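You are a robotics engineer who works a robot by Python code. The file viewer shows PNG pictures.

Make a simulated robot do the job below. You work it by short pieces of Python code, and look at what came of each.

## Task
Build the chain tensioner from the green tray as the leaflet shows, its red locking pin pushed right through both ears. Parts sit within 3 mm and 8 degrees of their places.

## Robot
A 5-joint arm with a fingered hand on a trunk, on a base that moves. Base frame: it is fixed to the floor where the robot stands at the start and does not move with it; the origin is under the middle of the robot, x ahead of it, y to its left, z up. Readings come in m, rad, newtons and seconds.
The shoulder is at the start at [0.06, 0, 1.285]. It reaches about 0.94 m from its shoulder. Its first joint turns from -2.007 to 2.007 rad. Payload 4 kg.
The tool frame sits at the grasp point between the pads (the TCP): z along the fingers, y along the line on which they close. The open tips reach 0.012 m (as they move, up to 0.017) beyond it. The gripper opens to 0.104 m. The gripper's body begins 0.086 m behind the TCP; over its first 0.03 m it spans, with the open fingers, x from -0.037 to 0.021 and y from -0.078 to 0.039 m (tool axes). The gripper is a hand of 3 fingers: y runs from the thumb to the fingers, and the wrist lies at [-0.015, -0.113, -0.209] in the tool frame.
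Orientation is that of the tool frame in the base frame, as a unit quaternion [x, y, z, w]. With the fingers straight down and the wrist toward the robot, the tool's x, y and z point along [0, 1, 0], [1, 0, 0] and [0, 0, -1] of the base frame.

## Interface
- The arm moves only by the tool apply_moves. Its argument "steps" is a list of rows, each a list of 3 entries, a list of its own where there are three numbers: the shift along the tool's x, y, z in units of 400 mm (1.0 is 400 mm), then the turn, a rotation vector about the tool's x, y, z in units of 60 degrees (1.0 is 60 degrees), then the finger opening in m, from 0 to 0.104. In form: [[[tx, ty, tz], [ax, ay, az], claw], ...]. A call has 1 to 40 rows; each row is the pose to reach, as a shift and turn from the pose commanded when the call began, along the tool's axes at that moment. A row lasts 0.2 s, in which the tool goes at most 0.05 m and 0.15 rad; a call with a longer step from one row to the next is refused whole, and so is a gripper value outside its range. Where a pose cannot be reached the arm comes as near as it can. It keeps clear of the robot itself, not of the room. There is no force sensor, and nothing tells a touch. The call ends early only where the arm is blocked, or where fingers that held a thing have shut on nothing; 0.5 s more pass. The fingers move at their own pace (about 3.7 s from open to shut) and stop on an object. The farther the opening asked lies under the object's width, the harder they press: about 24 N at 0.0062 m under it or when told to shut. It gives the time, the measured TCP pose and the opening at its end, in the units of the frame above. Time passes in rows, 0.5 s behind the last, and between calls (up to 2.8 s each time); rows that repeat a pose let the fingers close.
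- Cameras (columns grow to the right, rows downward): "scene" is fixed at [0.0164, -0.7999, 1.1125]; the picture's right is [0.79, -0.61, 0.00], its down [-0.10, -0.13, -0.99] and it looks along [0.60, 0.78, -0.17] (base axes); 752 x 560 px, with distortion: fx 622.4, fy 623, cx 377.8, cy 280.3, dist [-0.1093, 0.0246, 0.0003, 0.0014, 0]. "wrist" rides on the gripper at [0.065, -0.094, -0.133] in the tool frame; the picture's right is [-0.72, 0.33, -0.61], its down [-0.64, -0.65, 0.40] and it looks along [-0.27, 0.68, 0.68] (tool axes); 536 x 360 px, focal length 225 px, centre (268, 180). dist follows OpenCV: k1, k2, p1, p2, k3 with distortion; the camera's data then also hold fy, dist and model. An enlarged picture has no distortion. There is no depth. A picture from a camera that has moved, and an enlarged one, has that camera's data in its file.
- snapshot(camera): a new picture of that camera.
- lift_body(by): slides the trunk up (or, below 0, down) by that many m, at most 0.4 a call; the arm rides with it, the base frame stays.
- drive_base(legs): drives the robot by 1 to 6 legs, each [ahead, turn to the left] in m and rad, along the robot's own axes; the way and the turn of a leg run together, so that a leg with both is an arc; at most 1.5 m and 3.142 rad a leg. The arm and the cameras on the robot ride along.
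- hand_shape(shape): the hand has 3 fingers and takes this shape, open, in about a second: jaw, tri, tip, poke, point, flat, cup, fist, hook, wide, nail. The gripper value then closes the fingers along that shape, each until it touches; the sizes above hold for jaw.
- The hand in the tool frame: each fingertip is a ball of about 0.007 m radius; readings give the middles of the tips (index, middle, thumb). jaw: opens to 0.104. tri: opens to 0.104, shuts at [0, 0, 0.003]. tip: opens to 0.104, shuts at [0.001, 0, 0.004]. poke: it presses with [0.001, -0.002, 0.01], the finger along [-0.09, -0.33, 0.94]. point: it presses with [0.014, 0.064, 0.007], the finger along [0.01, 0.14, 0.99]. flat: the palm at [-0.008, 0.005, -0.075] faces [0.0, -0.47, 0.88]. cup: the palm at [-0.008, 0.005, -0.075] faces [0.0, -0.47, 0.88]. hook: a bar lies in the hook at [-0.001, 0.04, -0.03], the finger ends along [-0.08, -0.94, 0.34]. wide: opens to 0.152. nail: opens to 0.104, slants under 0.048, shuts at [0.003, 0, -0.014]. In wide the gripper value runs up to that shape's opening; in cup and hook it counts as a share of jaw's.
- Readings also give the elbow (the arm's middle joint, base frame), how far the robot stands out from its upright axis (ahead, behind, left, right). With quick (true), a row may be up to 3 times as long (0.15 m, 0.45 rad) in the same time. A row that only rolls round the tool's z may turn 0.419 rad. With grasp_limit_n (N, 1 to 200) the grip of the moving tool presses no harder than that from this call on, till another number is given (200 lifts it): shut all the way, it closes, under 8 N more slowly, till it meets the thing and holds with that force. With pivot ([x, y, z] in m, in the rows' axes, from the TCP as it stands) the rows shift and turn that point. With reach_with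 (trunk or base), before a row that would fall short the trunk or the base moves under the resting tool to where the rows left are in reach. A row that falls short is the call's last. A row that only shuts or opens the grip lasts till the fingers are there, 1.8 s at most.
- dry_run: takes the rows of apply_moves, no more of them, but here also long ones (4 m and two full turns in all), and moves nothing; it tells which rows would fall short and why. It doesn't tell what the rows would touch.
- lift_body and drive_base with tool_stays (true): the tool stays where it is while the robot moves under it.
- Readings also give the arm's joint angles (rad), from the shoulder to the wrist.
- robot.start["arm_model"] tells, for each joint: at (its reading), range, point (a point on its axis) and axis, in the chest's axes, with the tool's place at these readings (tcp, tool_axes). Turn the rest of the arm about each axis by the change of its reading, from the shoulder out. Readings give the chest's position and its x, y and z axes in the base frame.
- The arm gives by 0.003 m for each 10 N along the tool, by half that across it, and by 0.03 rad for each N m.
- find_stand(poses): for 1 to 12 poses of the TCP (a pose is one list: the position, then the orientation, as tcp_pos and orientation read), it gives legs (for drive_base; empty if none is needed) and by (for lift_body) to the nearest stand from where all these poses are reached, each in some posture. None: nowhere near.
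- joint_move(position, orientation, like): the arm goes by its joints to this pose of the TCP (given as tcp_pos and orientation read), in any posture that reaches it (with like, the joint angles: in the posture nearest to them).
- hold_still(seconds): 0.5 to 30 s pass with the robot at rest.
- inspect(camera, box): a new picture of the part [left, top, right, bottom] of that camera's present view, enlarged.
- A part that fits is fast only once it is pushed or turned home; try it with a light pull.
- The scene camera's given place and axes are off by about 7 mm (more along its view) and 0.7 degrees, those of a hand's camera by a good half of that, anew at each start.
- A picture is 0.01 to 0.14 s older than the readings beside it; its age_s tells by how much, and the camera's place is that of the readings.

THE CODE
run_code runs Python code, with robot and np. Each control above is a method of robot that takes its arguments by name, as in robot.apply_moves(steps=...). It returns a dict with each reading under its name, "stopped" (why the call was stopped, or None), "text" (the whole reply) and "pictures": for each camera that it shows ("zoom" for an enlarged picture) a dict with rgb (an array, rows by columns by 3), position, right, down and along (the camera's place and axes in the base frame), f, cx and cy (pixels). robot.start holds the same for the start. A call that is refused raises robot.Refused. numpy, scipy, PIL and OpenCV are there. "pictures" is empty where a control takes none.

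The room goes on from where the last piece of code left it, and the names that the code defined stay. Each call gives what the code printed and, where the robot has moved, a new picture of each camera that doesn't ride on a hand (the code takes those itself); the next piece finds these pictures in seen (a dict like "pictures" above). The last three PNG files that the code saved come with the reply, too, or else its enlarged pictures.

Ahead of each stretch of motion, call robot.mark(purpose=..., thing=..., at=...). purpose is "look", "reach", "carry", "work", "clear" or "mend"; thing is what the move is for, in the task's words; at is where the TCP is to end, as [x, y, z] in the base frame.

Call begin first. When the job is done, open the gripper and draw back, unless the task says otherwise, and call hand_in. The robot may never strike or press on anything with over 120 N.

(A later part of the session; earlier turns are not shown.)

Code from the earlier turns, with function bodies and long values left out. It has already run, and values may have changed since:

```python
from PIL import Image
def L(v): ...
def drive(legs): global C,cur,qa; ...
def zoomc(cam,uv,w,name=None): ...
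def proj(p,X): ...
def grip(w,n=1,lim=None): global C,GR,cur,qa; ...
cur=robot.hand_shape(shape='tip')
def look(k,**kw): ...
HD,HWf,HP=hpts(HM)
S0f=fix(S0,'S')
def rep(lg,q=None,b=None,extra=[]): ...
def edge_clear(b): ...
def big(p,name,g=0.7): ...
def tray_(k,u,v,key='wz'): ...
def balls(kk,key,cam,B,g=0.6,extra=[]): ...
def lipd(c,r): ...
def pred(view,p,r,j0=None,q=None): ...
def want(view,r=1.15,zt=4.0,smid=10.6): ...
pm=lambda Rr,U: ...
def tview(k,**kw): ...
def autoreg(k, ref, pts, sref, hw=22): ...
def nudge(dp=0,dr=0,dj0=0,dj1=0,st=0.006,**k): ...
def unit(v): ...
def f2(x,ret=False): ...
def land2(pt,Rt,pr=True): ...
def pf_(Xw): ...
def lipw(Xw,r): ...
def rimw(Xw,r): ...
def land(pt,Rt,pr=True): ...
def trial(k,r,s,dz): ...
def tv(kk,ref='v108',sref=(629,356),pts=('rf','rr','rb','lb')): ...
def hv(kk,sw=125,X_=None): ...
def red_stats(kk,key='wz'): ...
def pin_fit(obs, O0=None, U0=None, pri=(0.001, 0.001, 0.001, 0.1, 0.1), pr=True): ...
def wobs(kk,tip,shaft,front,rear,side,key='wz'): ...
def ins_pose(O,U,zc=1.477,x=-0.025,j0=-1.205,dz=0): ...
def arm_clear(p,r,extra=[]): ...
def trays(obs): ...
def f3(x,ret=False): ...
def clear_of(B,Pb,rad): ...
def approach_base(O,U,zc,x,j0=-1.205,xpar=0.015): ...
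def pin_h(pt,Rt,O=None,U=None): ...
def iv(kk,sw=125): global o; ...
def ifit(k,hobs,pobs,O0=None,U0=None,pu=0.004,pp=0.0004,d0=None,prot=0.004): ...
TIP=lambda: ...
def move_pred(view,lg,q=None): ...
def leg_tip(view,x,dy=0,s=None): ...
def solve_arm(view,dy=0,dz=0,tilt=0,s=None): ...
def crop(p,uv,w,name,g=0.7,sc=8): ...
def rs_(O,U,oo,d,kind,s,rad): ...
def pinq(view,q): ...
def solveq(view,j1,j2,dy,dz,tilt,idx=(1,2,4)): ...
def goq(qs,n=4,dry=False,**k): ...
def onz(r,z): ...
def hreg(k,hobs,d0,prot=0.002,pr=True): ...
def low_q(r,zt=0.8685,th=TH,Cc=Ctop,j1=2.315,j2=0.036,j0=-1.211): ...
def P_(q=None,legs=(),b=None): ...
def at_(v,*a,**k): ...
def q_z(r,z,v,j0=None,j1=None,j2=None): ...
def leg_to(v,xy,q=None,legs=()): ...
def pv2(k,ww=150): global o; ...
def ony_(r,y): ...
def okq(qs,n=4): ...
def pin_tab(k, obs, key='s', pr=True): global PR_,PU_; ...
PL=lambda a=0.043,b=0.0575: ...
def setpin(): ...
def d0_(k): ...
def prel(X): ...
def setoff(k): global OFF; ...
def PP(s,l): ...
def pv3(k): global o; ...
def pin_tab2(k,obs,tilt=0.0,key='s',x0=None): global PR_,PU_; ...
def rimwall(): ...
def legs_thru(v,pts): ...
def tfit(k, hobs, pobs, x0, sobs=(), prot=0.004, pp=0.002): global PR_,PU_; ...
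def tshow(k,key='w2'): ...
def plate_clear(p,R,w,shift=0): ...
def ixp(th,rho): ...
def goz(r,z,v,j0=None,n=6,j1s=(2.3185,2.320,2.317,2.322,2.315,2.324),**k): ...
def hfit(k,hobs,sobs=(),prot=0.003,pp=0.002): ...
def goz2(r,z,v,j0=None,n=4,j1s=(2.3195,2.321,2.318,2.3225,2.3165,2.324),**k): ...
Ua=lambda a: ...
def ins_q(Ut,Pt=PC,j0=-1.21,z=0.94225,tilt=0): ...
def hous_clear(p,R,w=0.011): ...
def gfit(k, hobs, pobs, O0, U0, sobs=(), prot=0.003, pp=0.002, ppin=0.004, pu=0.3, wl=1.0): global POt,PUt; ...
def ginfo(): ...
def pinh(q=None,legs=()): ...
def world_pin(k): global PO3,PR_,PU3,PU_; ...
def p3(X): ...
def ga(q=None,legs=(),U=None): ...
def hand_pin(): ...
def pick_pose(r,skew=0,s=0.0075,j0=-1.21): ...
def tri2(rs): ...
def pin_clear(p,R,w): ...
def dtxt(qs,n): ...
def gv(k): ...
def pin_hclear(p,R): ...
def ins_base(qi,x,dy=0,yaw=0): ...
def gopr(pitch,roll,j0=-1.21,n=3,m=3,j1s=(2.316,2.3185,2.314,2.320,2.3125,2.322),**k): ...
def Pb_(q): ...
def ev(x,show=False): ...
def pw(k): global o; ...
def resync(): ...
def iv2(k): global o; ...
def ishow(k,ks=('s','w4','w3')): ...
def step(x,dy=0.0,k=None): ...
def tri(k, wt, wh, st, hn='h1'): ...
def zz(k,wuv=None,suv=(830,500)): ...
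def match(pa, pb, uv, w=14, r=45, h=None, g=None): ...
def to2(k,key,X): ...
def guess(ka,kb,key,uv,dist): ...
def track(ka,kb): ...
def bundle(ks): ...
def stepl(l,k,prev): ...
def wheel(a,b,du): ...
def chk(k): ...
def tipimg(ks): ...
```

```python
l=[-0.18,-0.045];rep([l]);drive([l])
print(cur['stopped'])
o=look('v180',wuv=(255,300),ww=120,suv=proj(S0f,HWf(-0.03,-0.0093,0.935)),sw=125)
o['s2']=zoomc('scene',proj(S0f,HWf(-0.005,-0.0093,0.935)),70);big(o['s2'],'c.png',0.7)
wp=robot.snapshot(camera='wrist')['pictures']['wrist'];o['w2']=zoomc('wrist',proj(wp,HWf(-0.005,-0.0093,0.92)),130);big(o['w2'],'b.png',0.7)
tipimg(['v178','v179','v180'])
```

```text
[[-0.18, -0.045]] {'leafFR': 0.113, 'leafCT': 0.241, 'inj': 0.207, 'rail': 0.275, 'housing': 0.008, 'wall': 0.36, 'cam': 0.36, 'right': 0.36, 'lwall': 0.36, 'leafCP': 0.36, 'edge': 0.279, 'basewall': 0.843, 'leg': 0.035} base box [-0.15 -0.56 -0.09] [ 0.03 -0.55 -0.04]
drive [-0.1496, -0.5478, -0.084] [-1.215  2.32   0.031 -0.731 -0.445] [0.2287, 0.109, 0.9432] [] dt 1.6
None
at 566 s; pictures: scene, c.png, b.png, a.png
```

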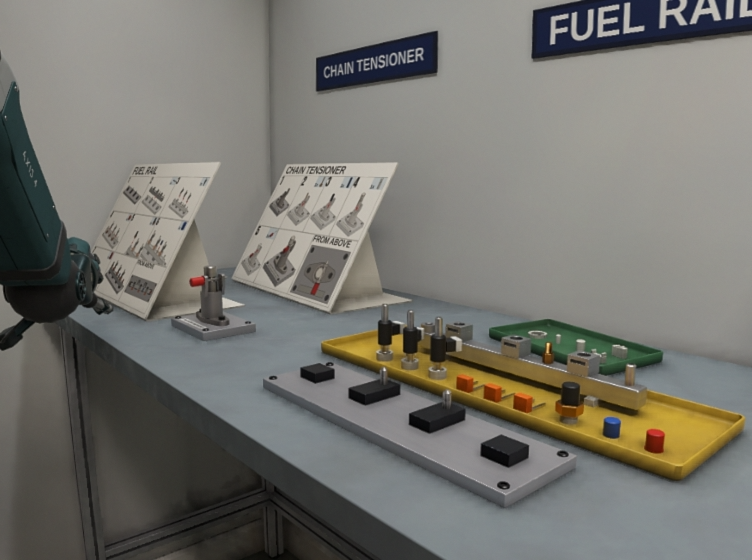

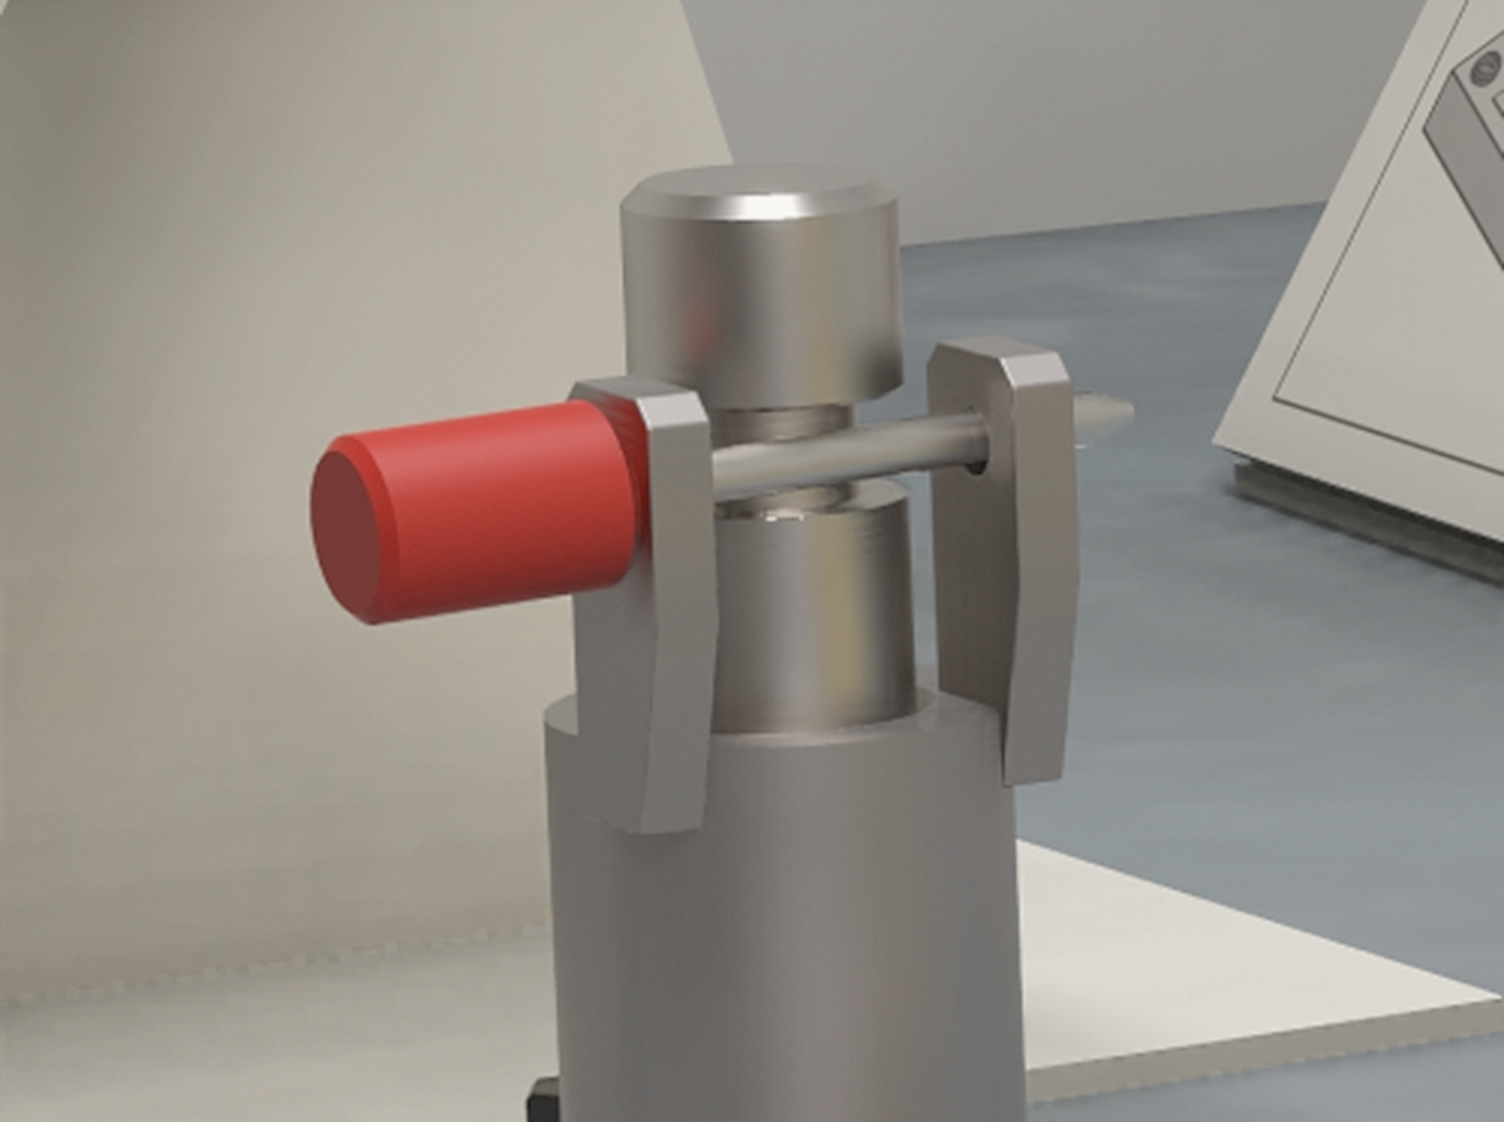

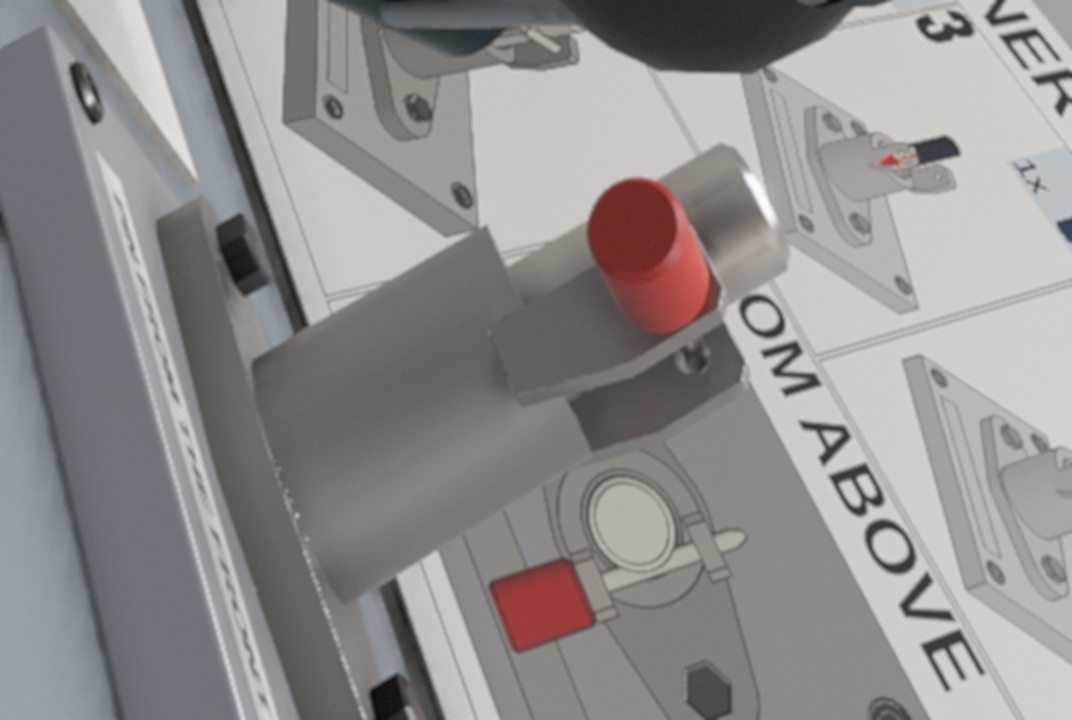

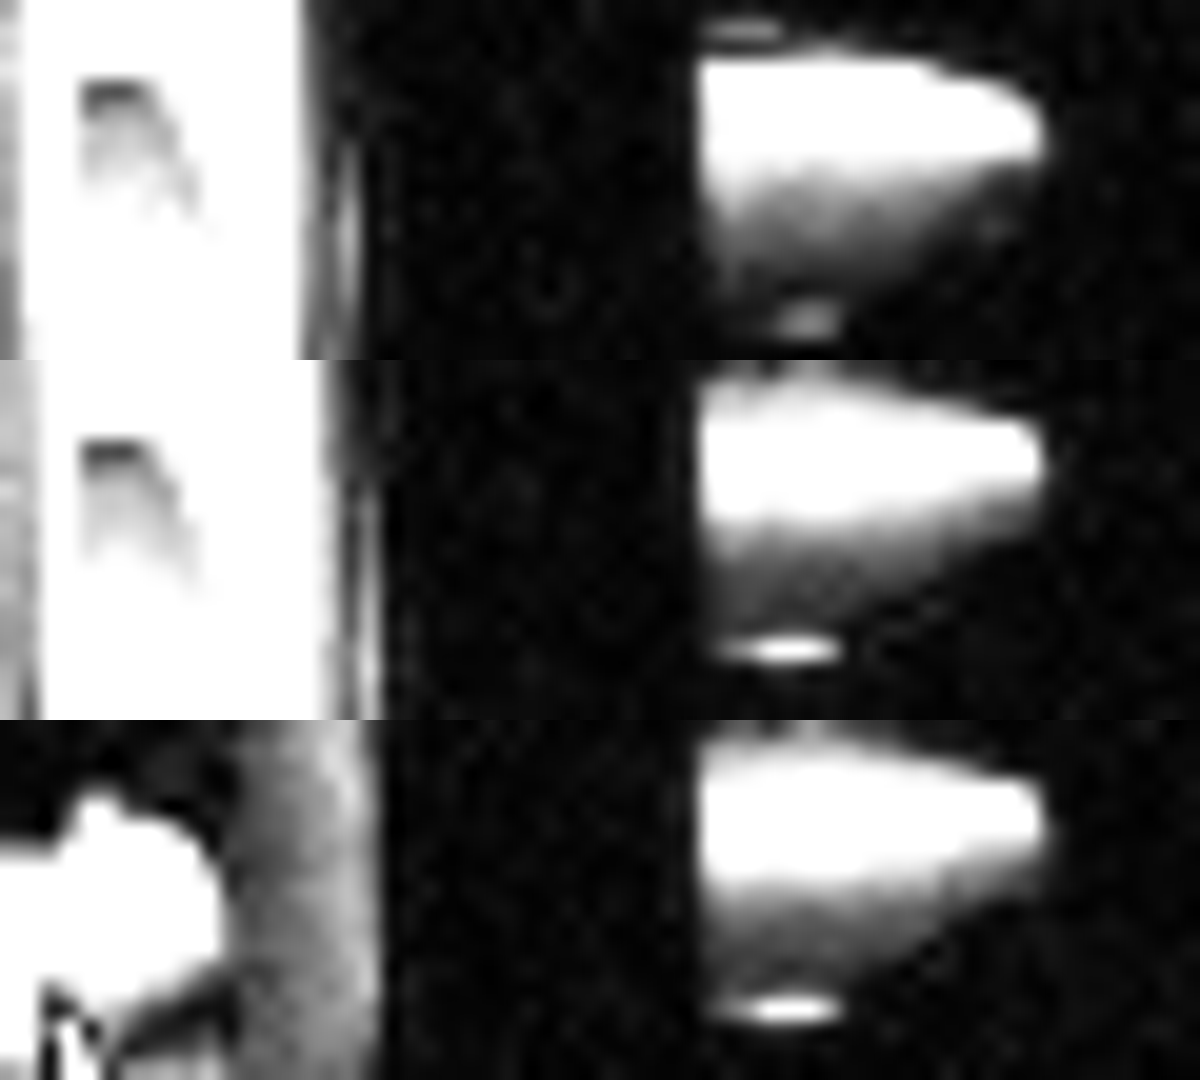

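```python
a0=robot.start['pictures']['scene']['rgb'];a1=robot.snapshot(camera='scene')['pictures']['scene']['rgb']
Image.fromarray(np.vstack([a0[150:520],a1[150:520]])).resize((1504,1480),Image.LANCZOS).save('a.png')
big(zoomc('scene',(315,238),215),'b.png',0.8);big(zoomc('scene',(575,340),190),'c.png',0.8)
```

```text
at 566 s; pictures: a.png, b.png, c.png
```

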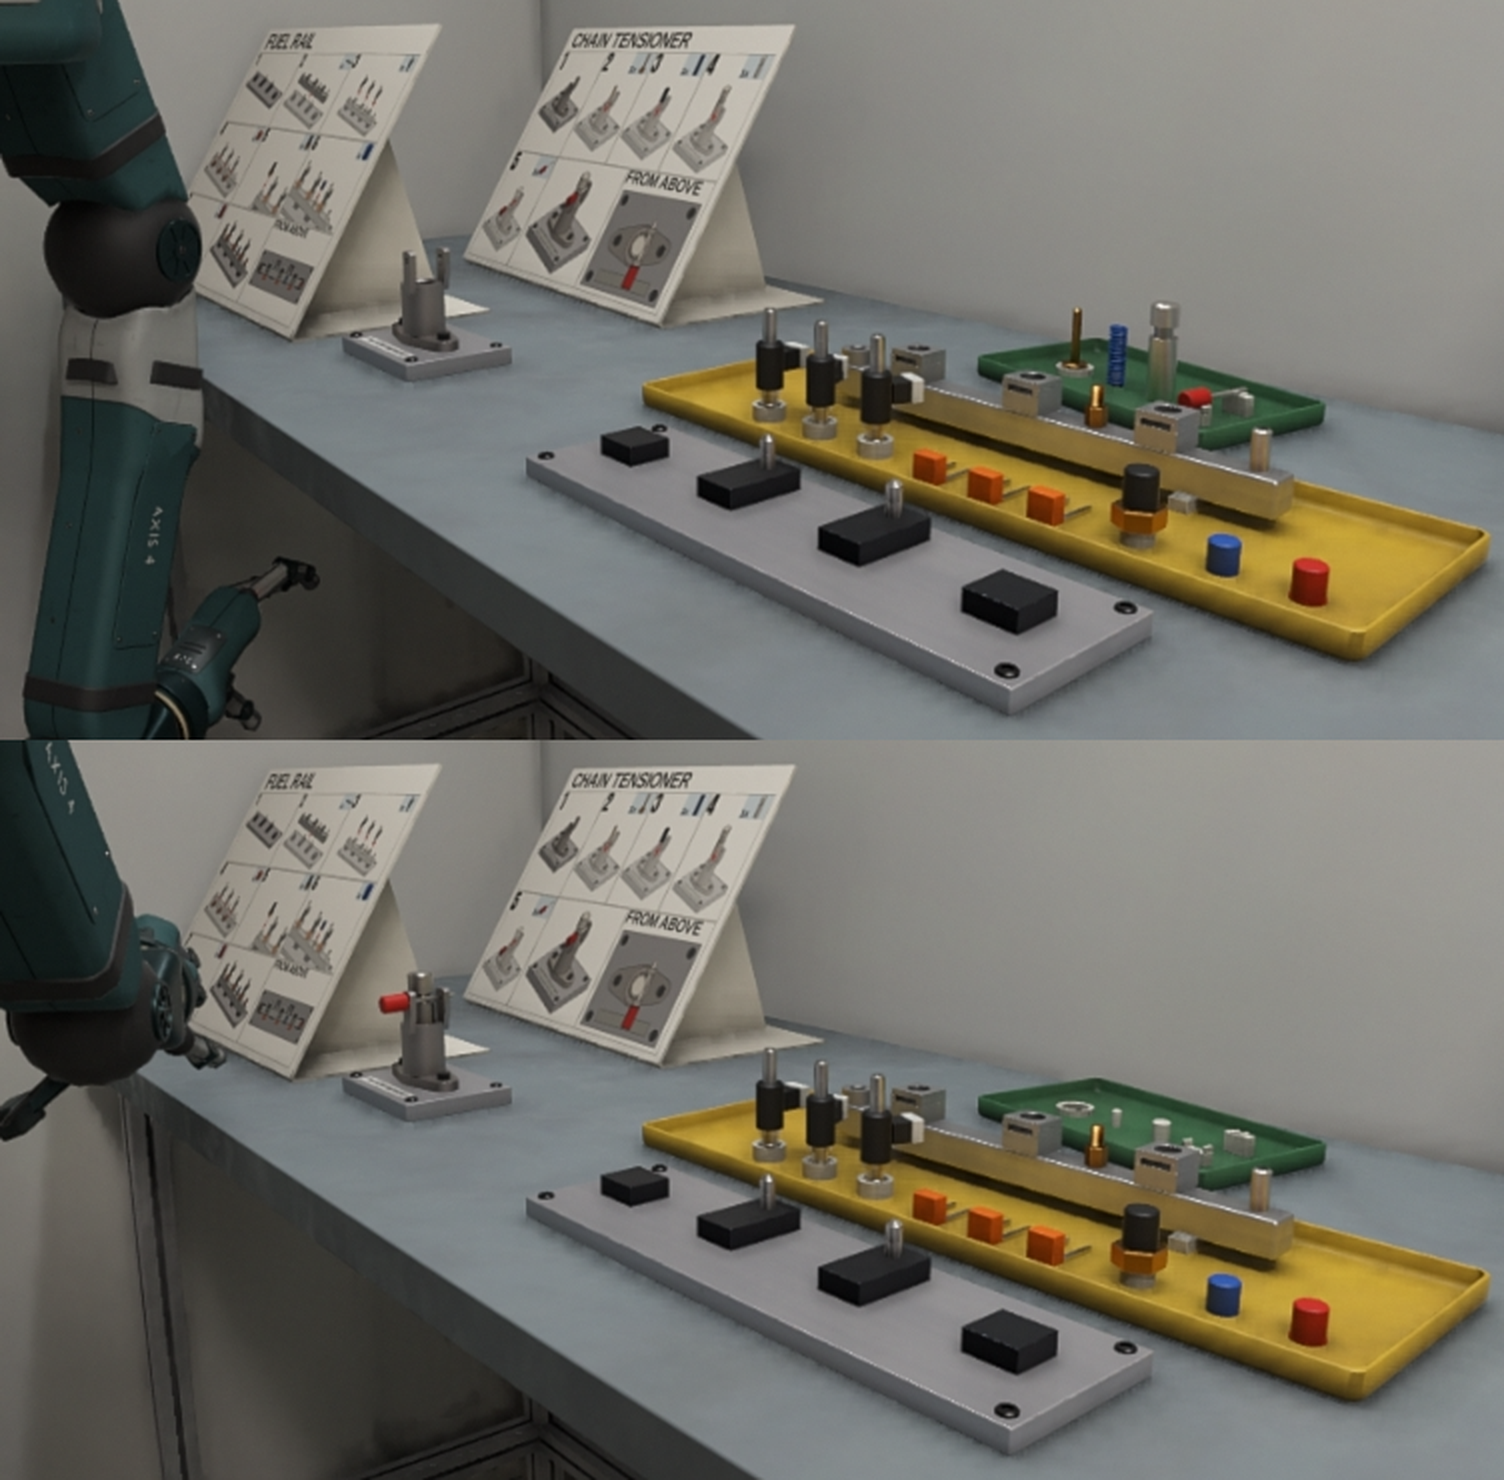

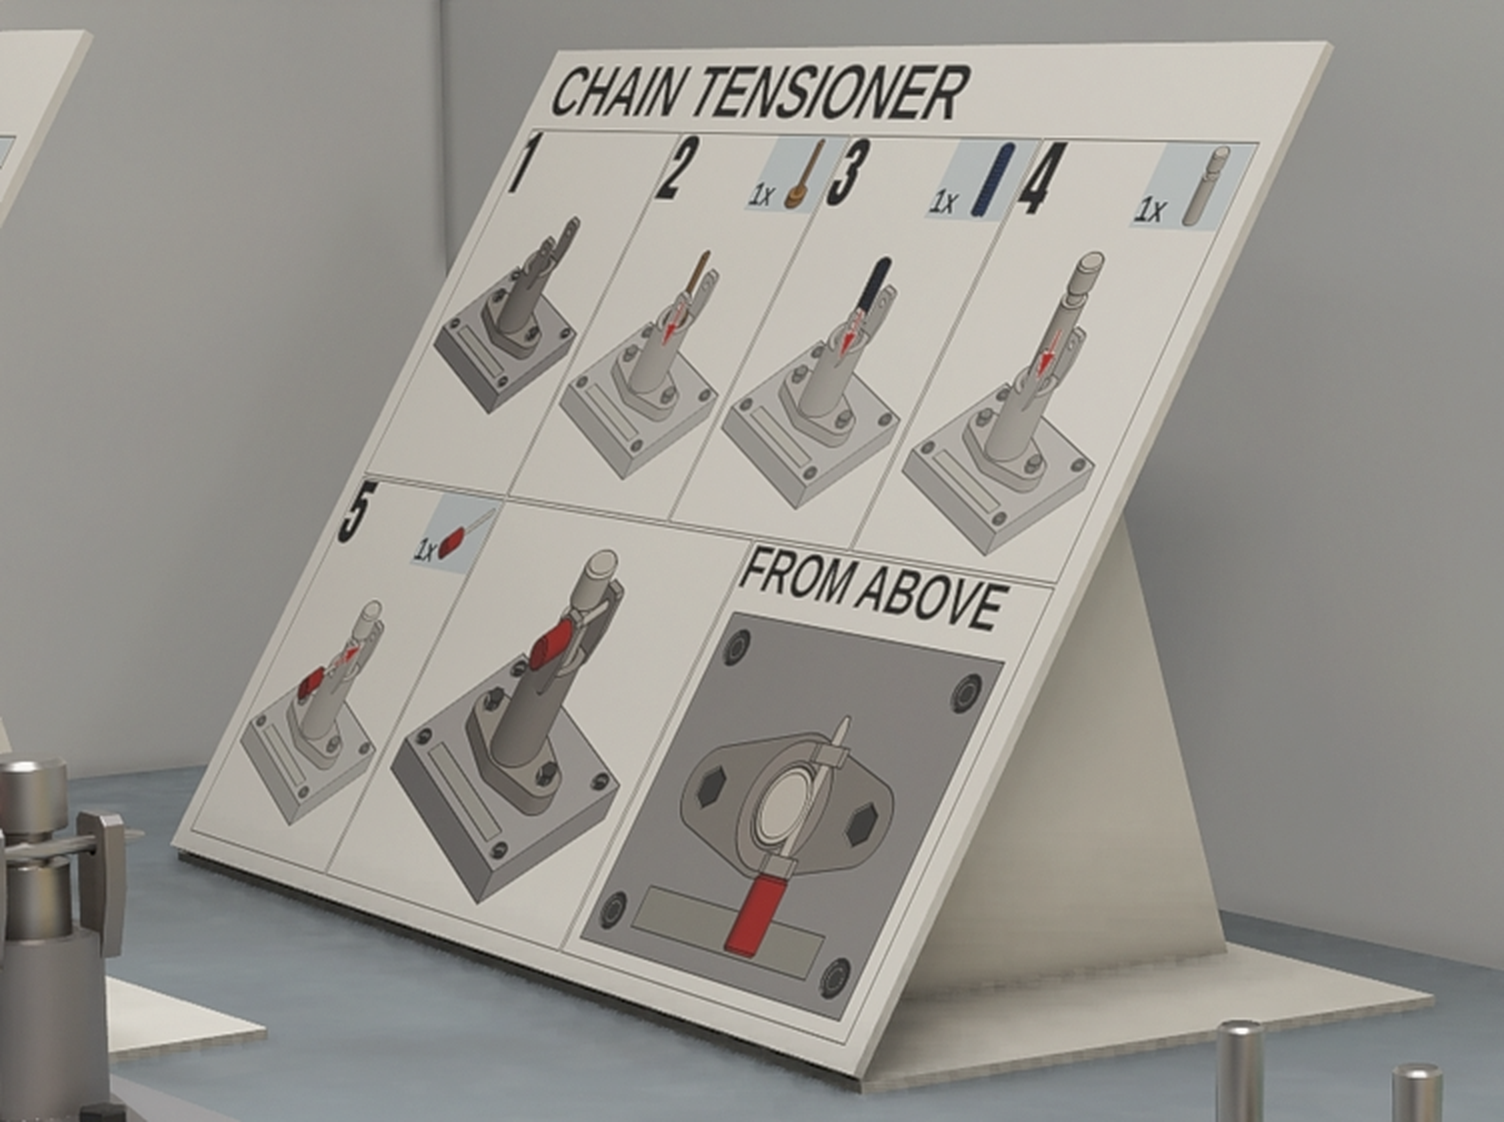

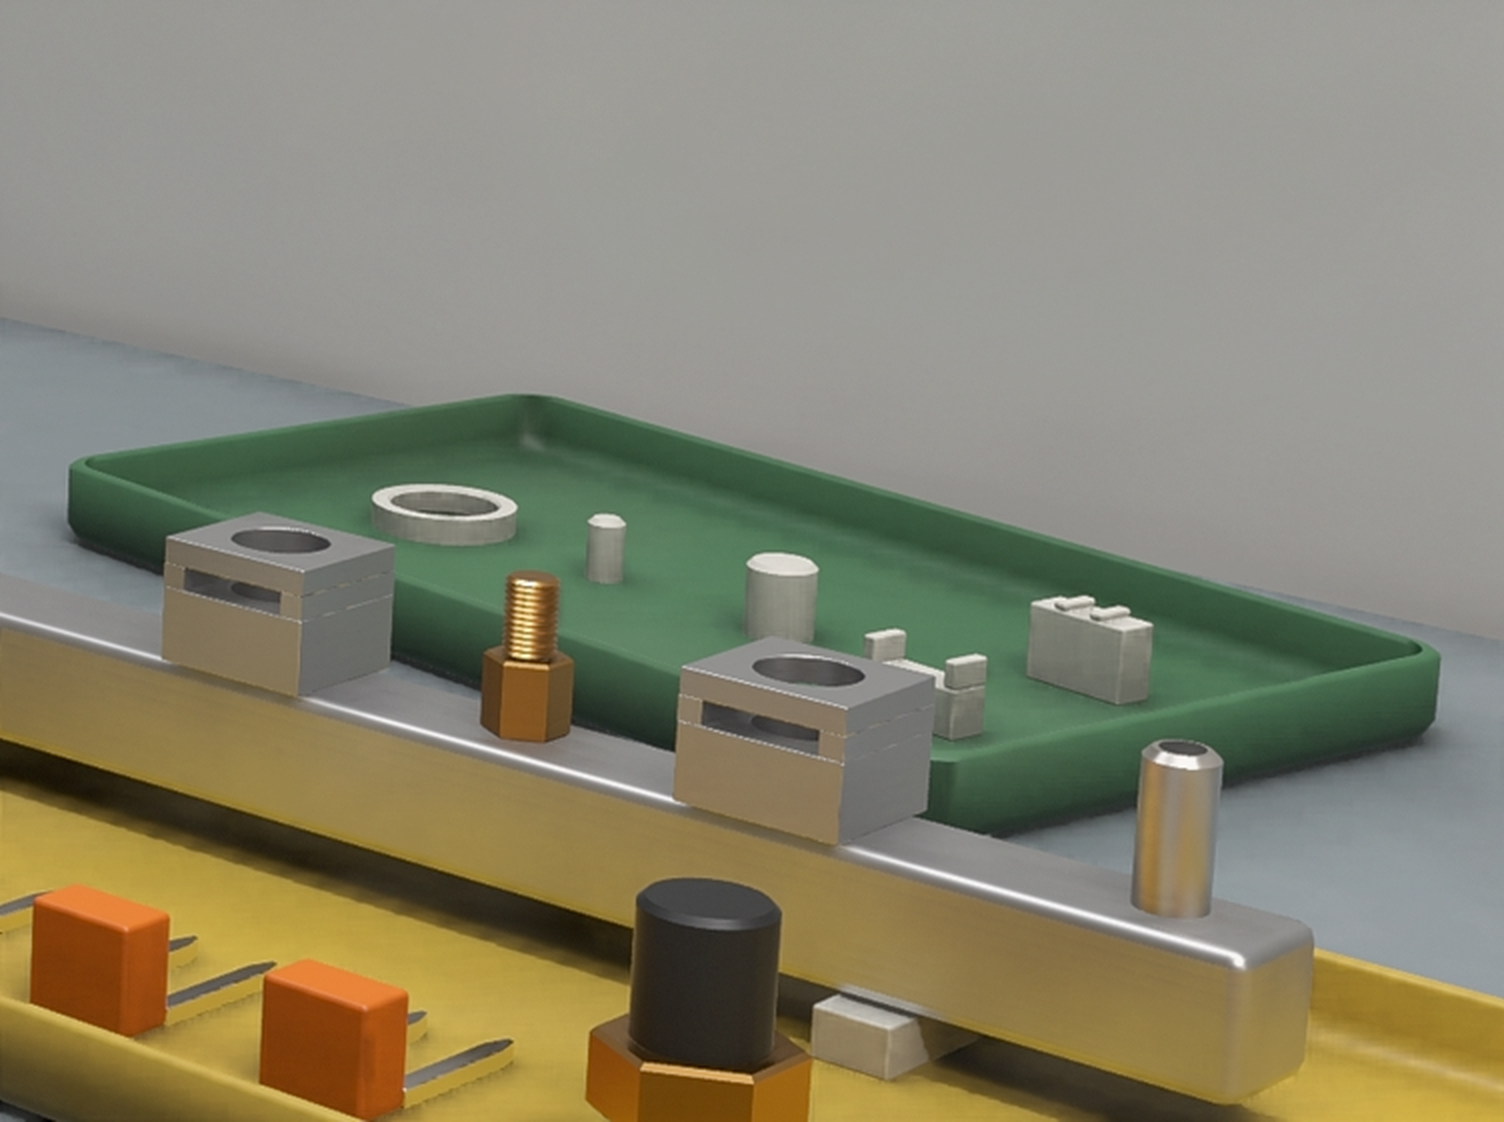

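Request:
hand_in()

```text
Handed in.
```

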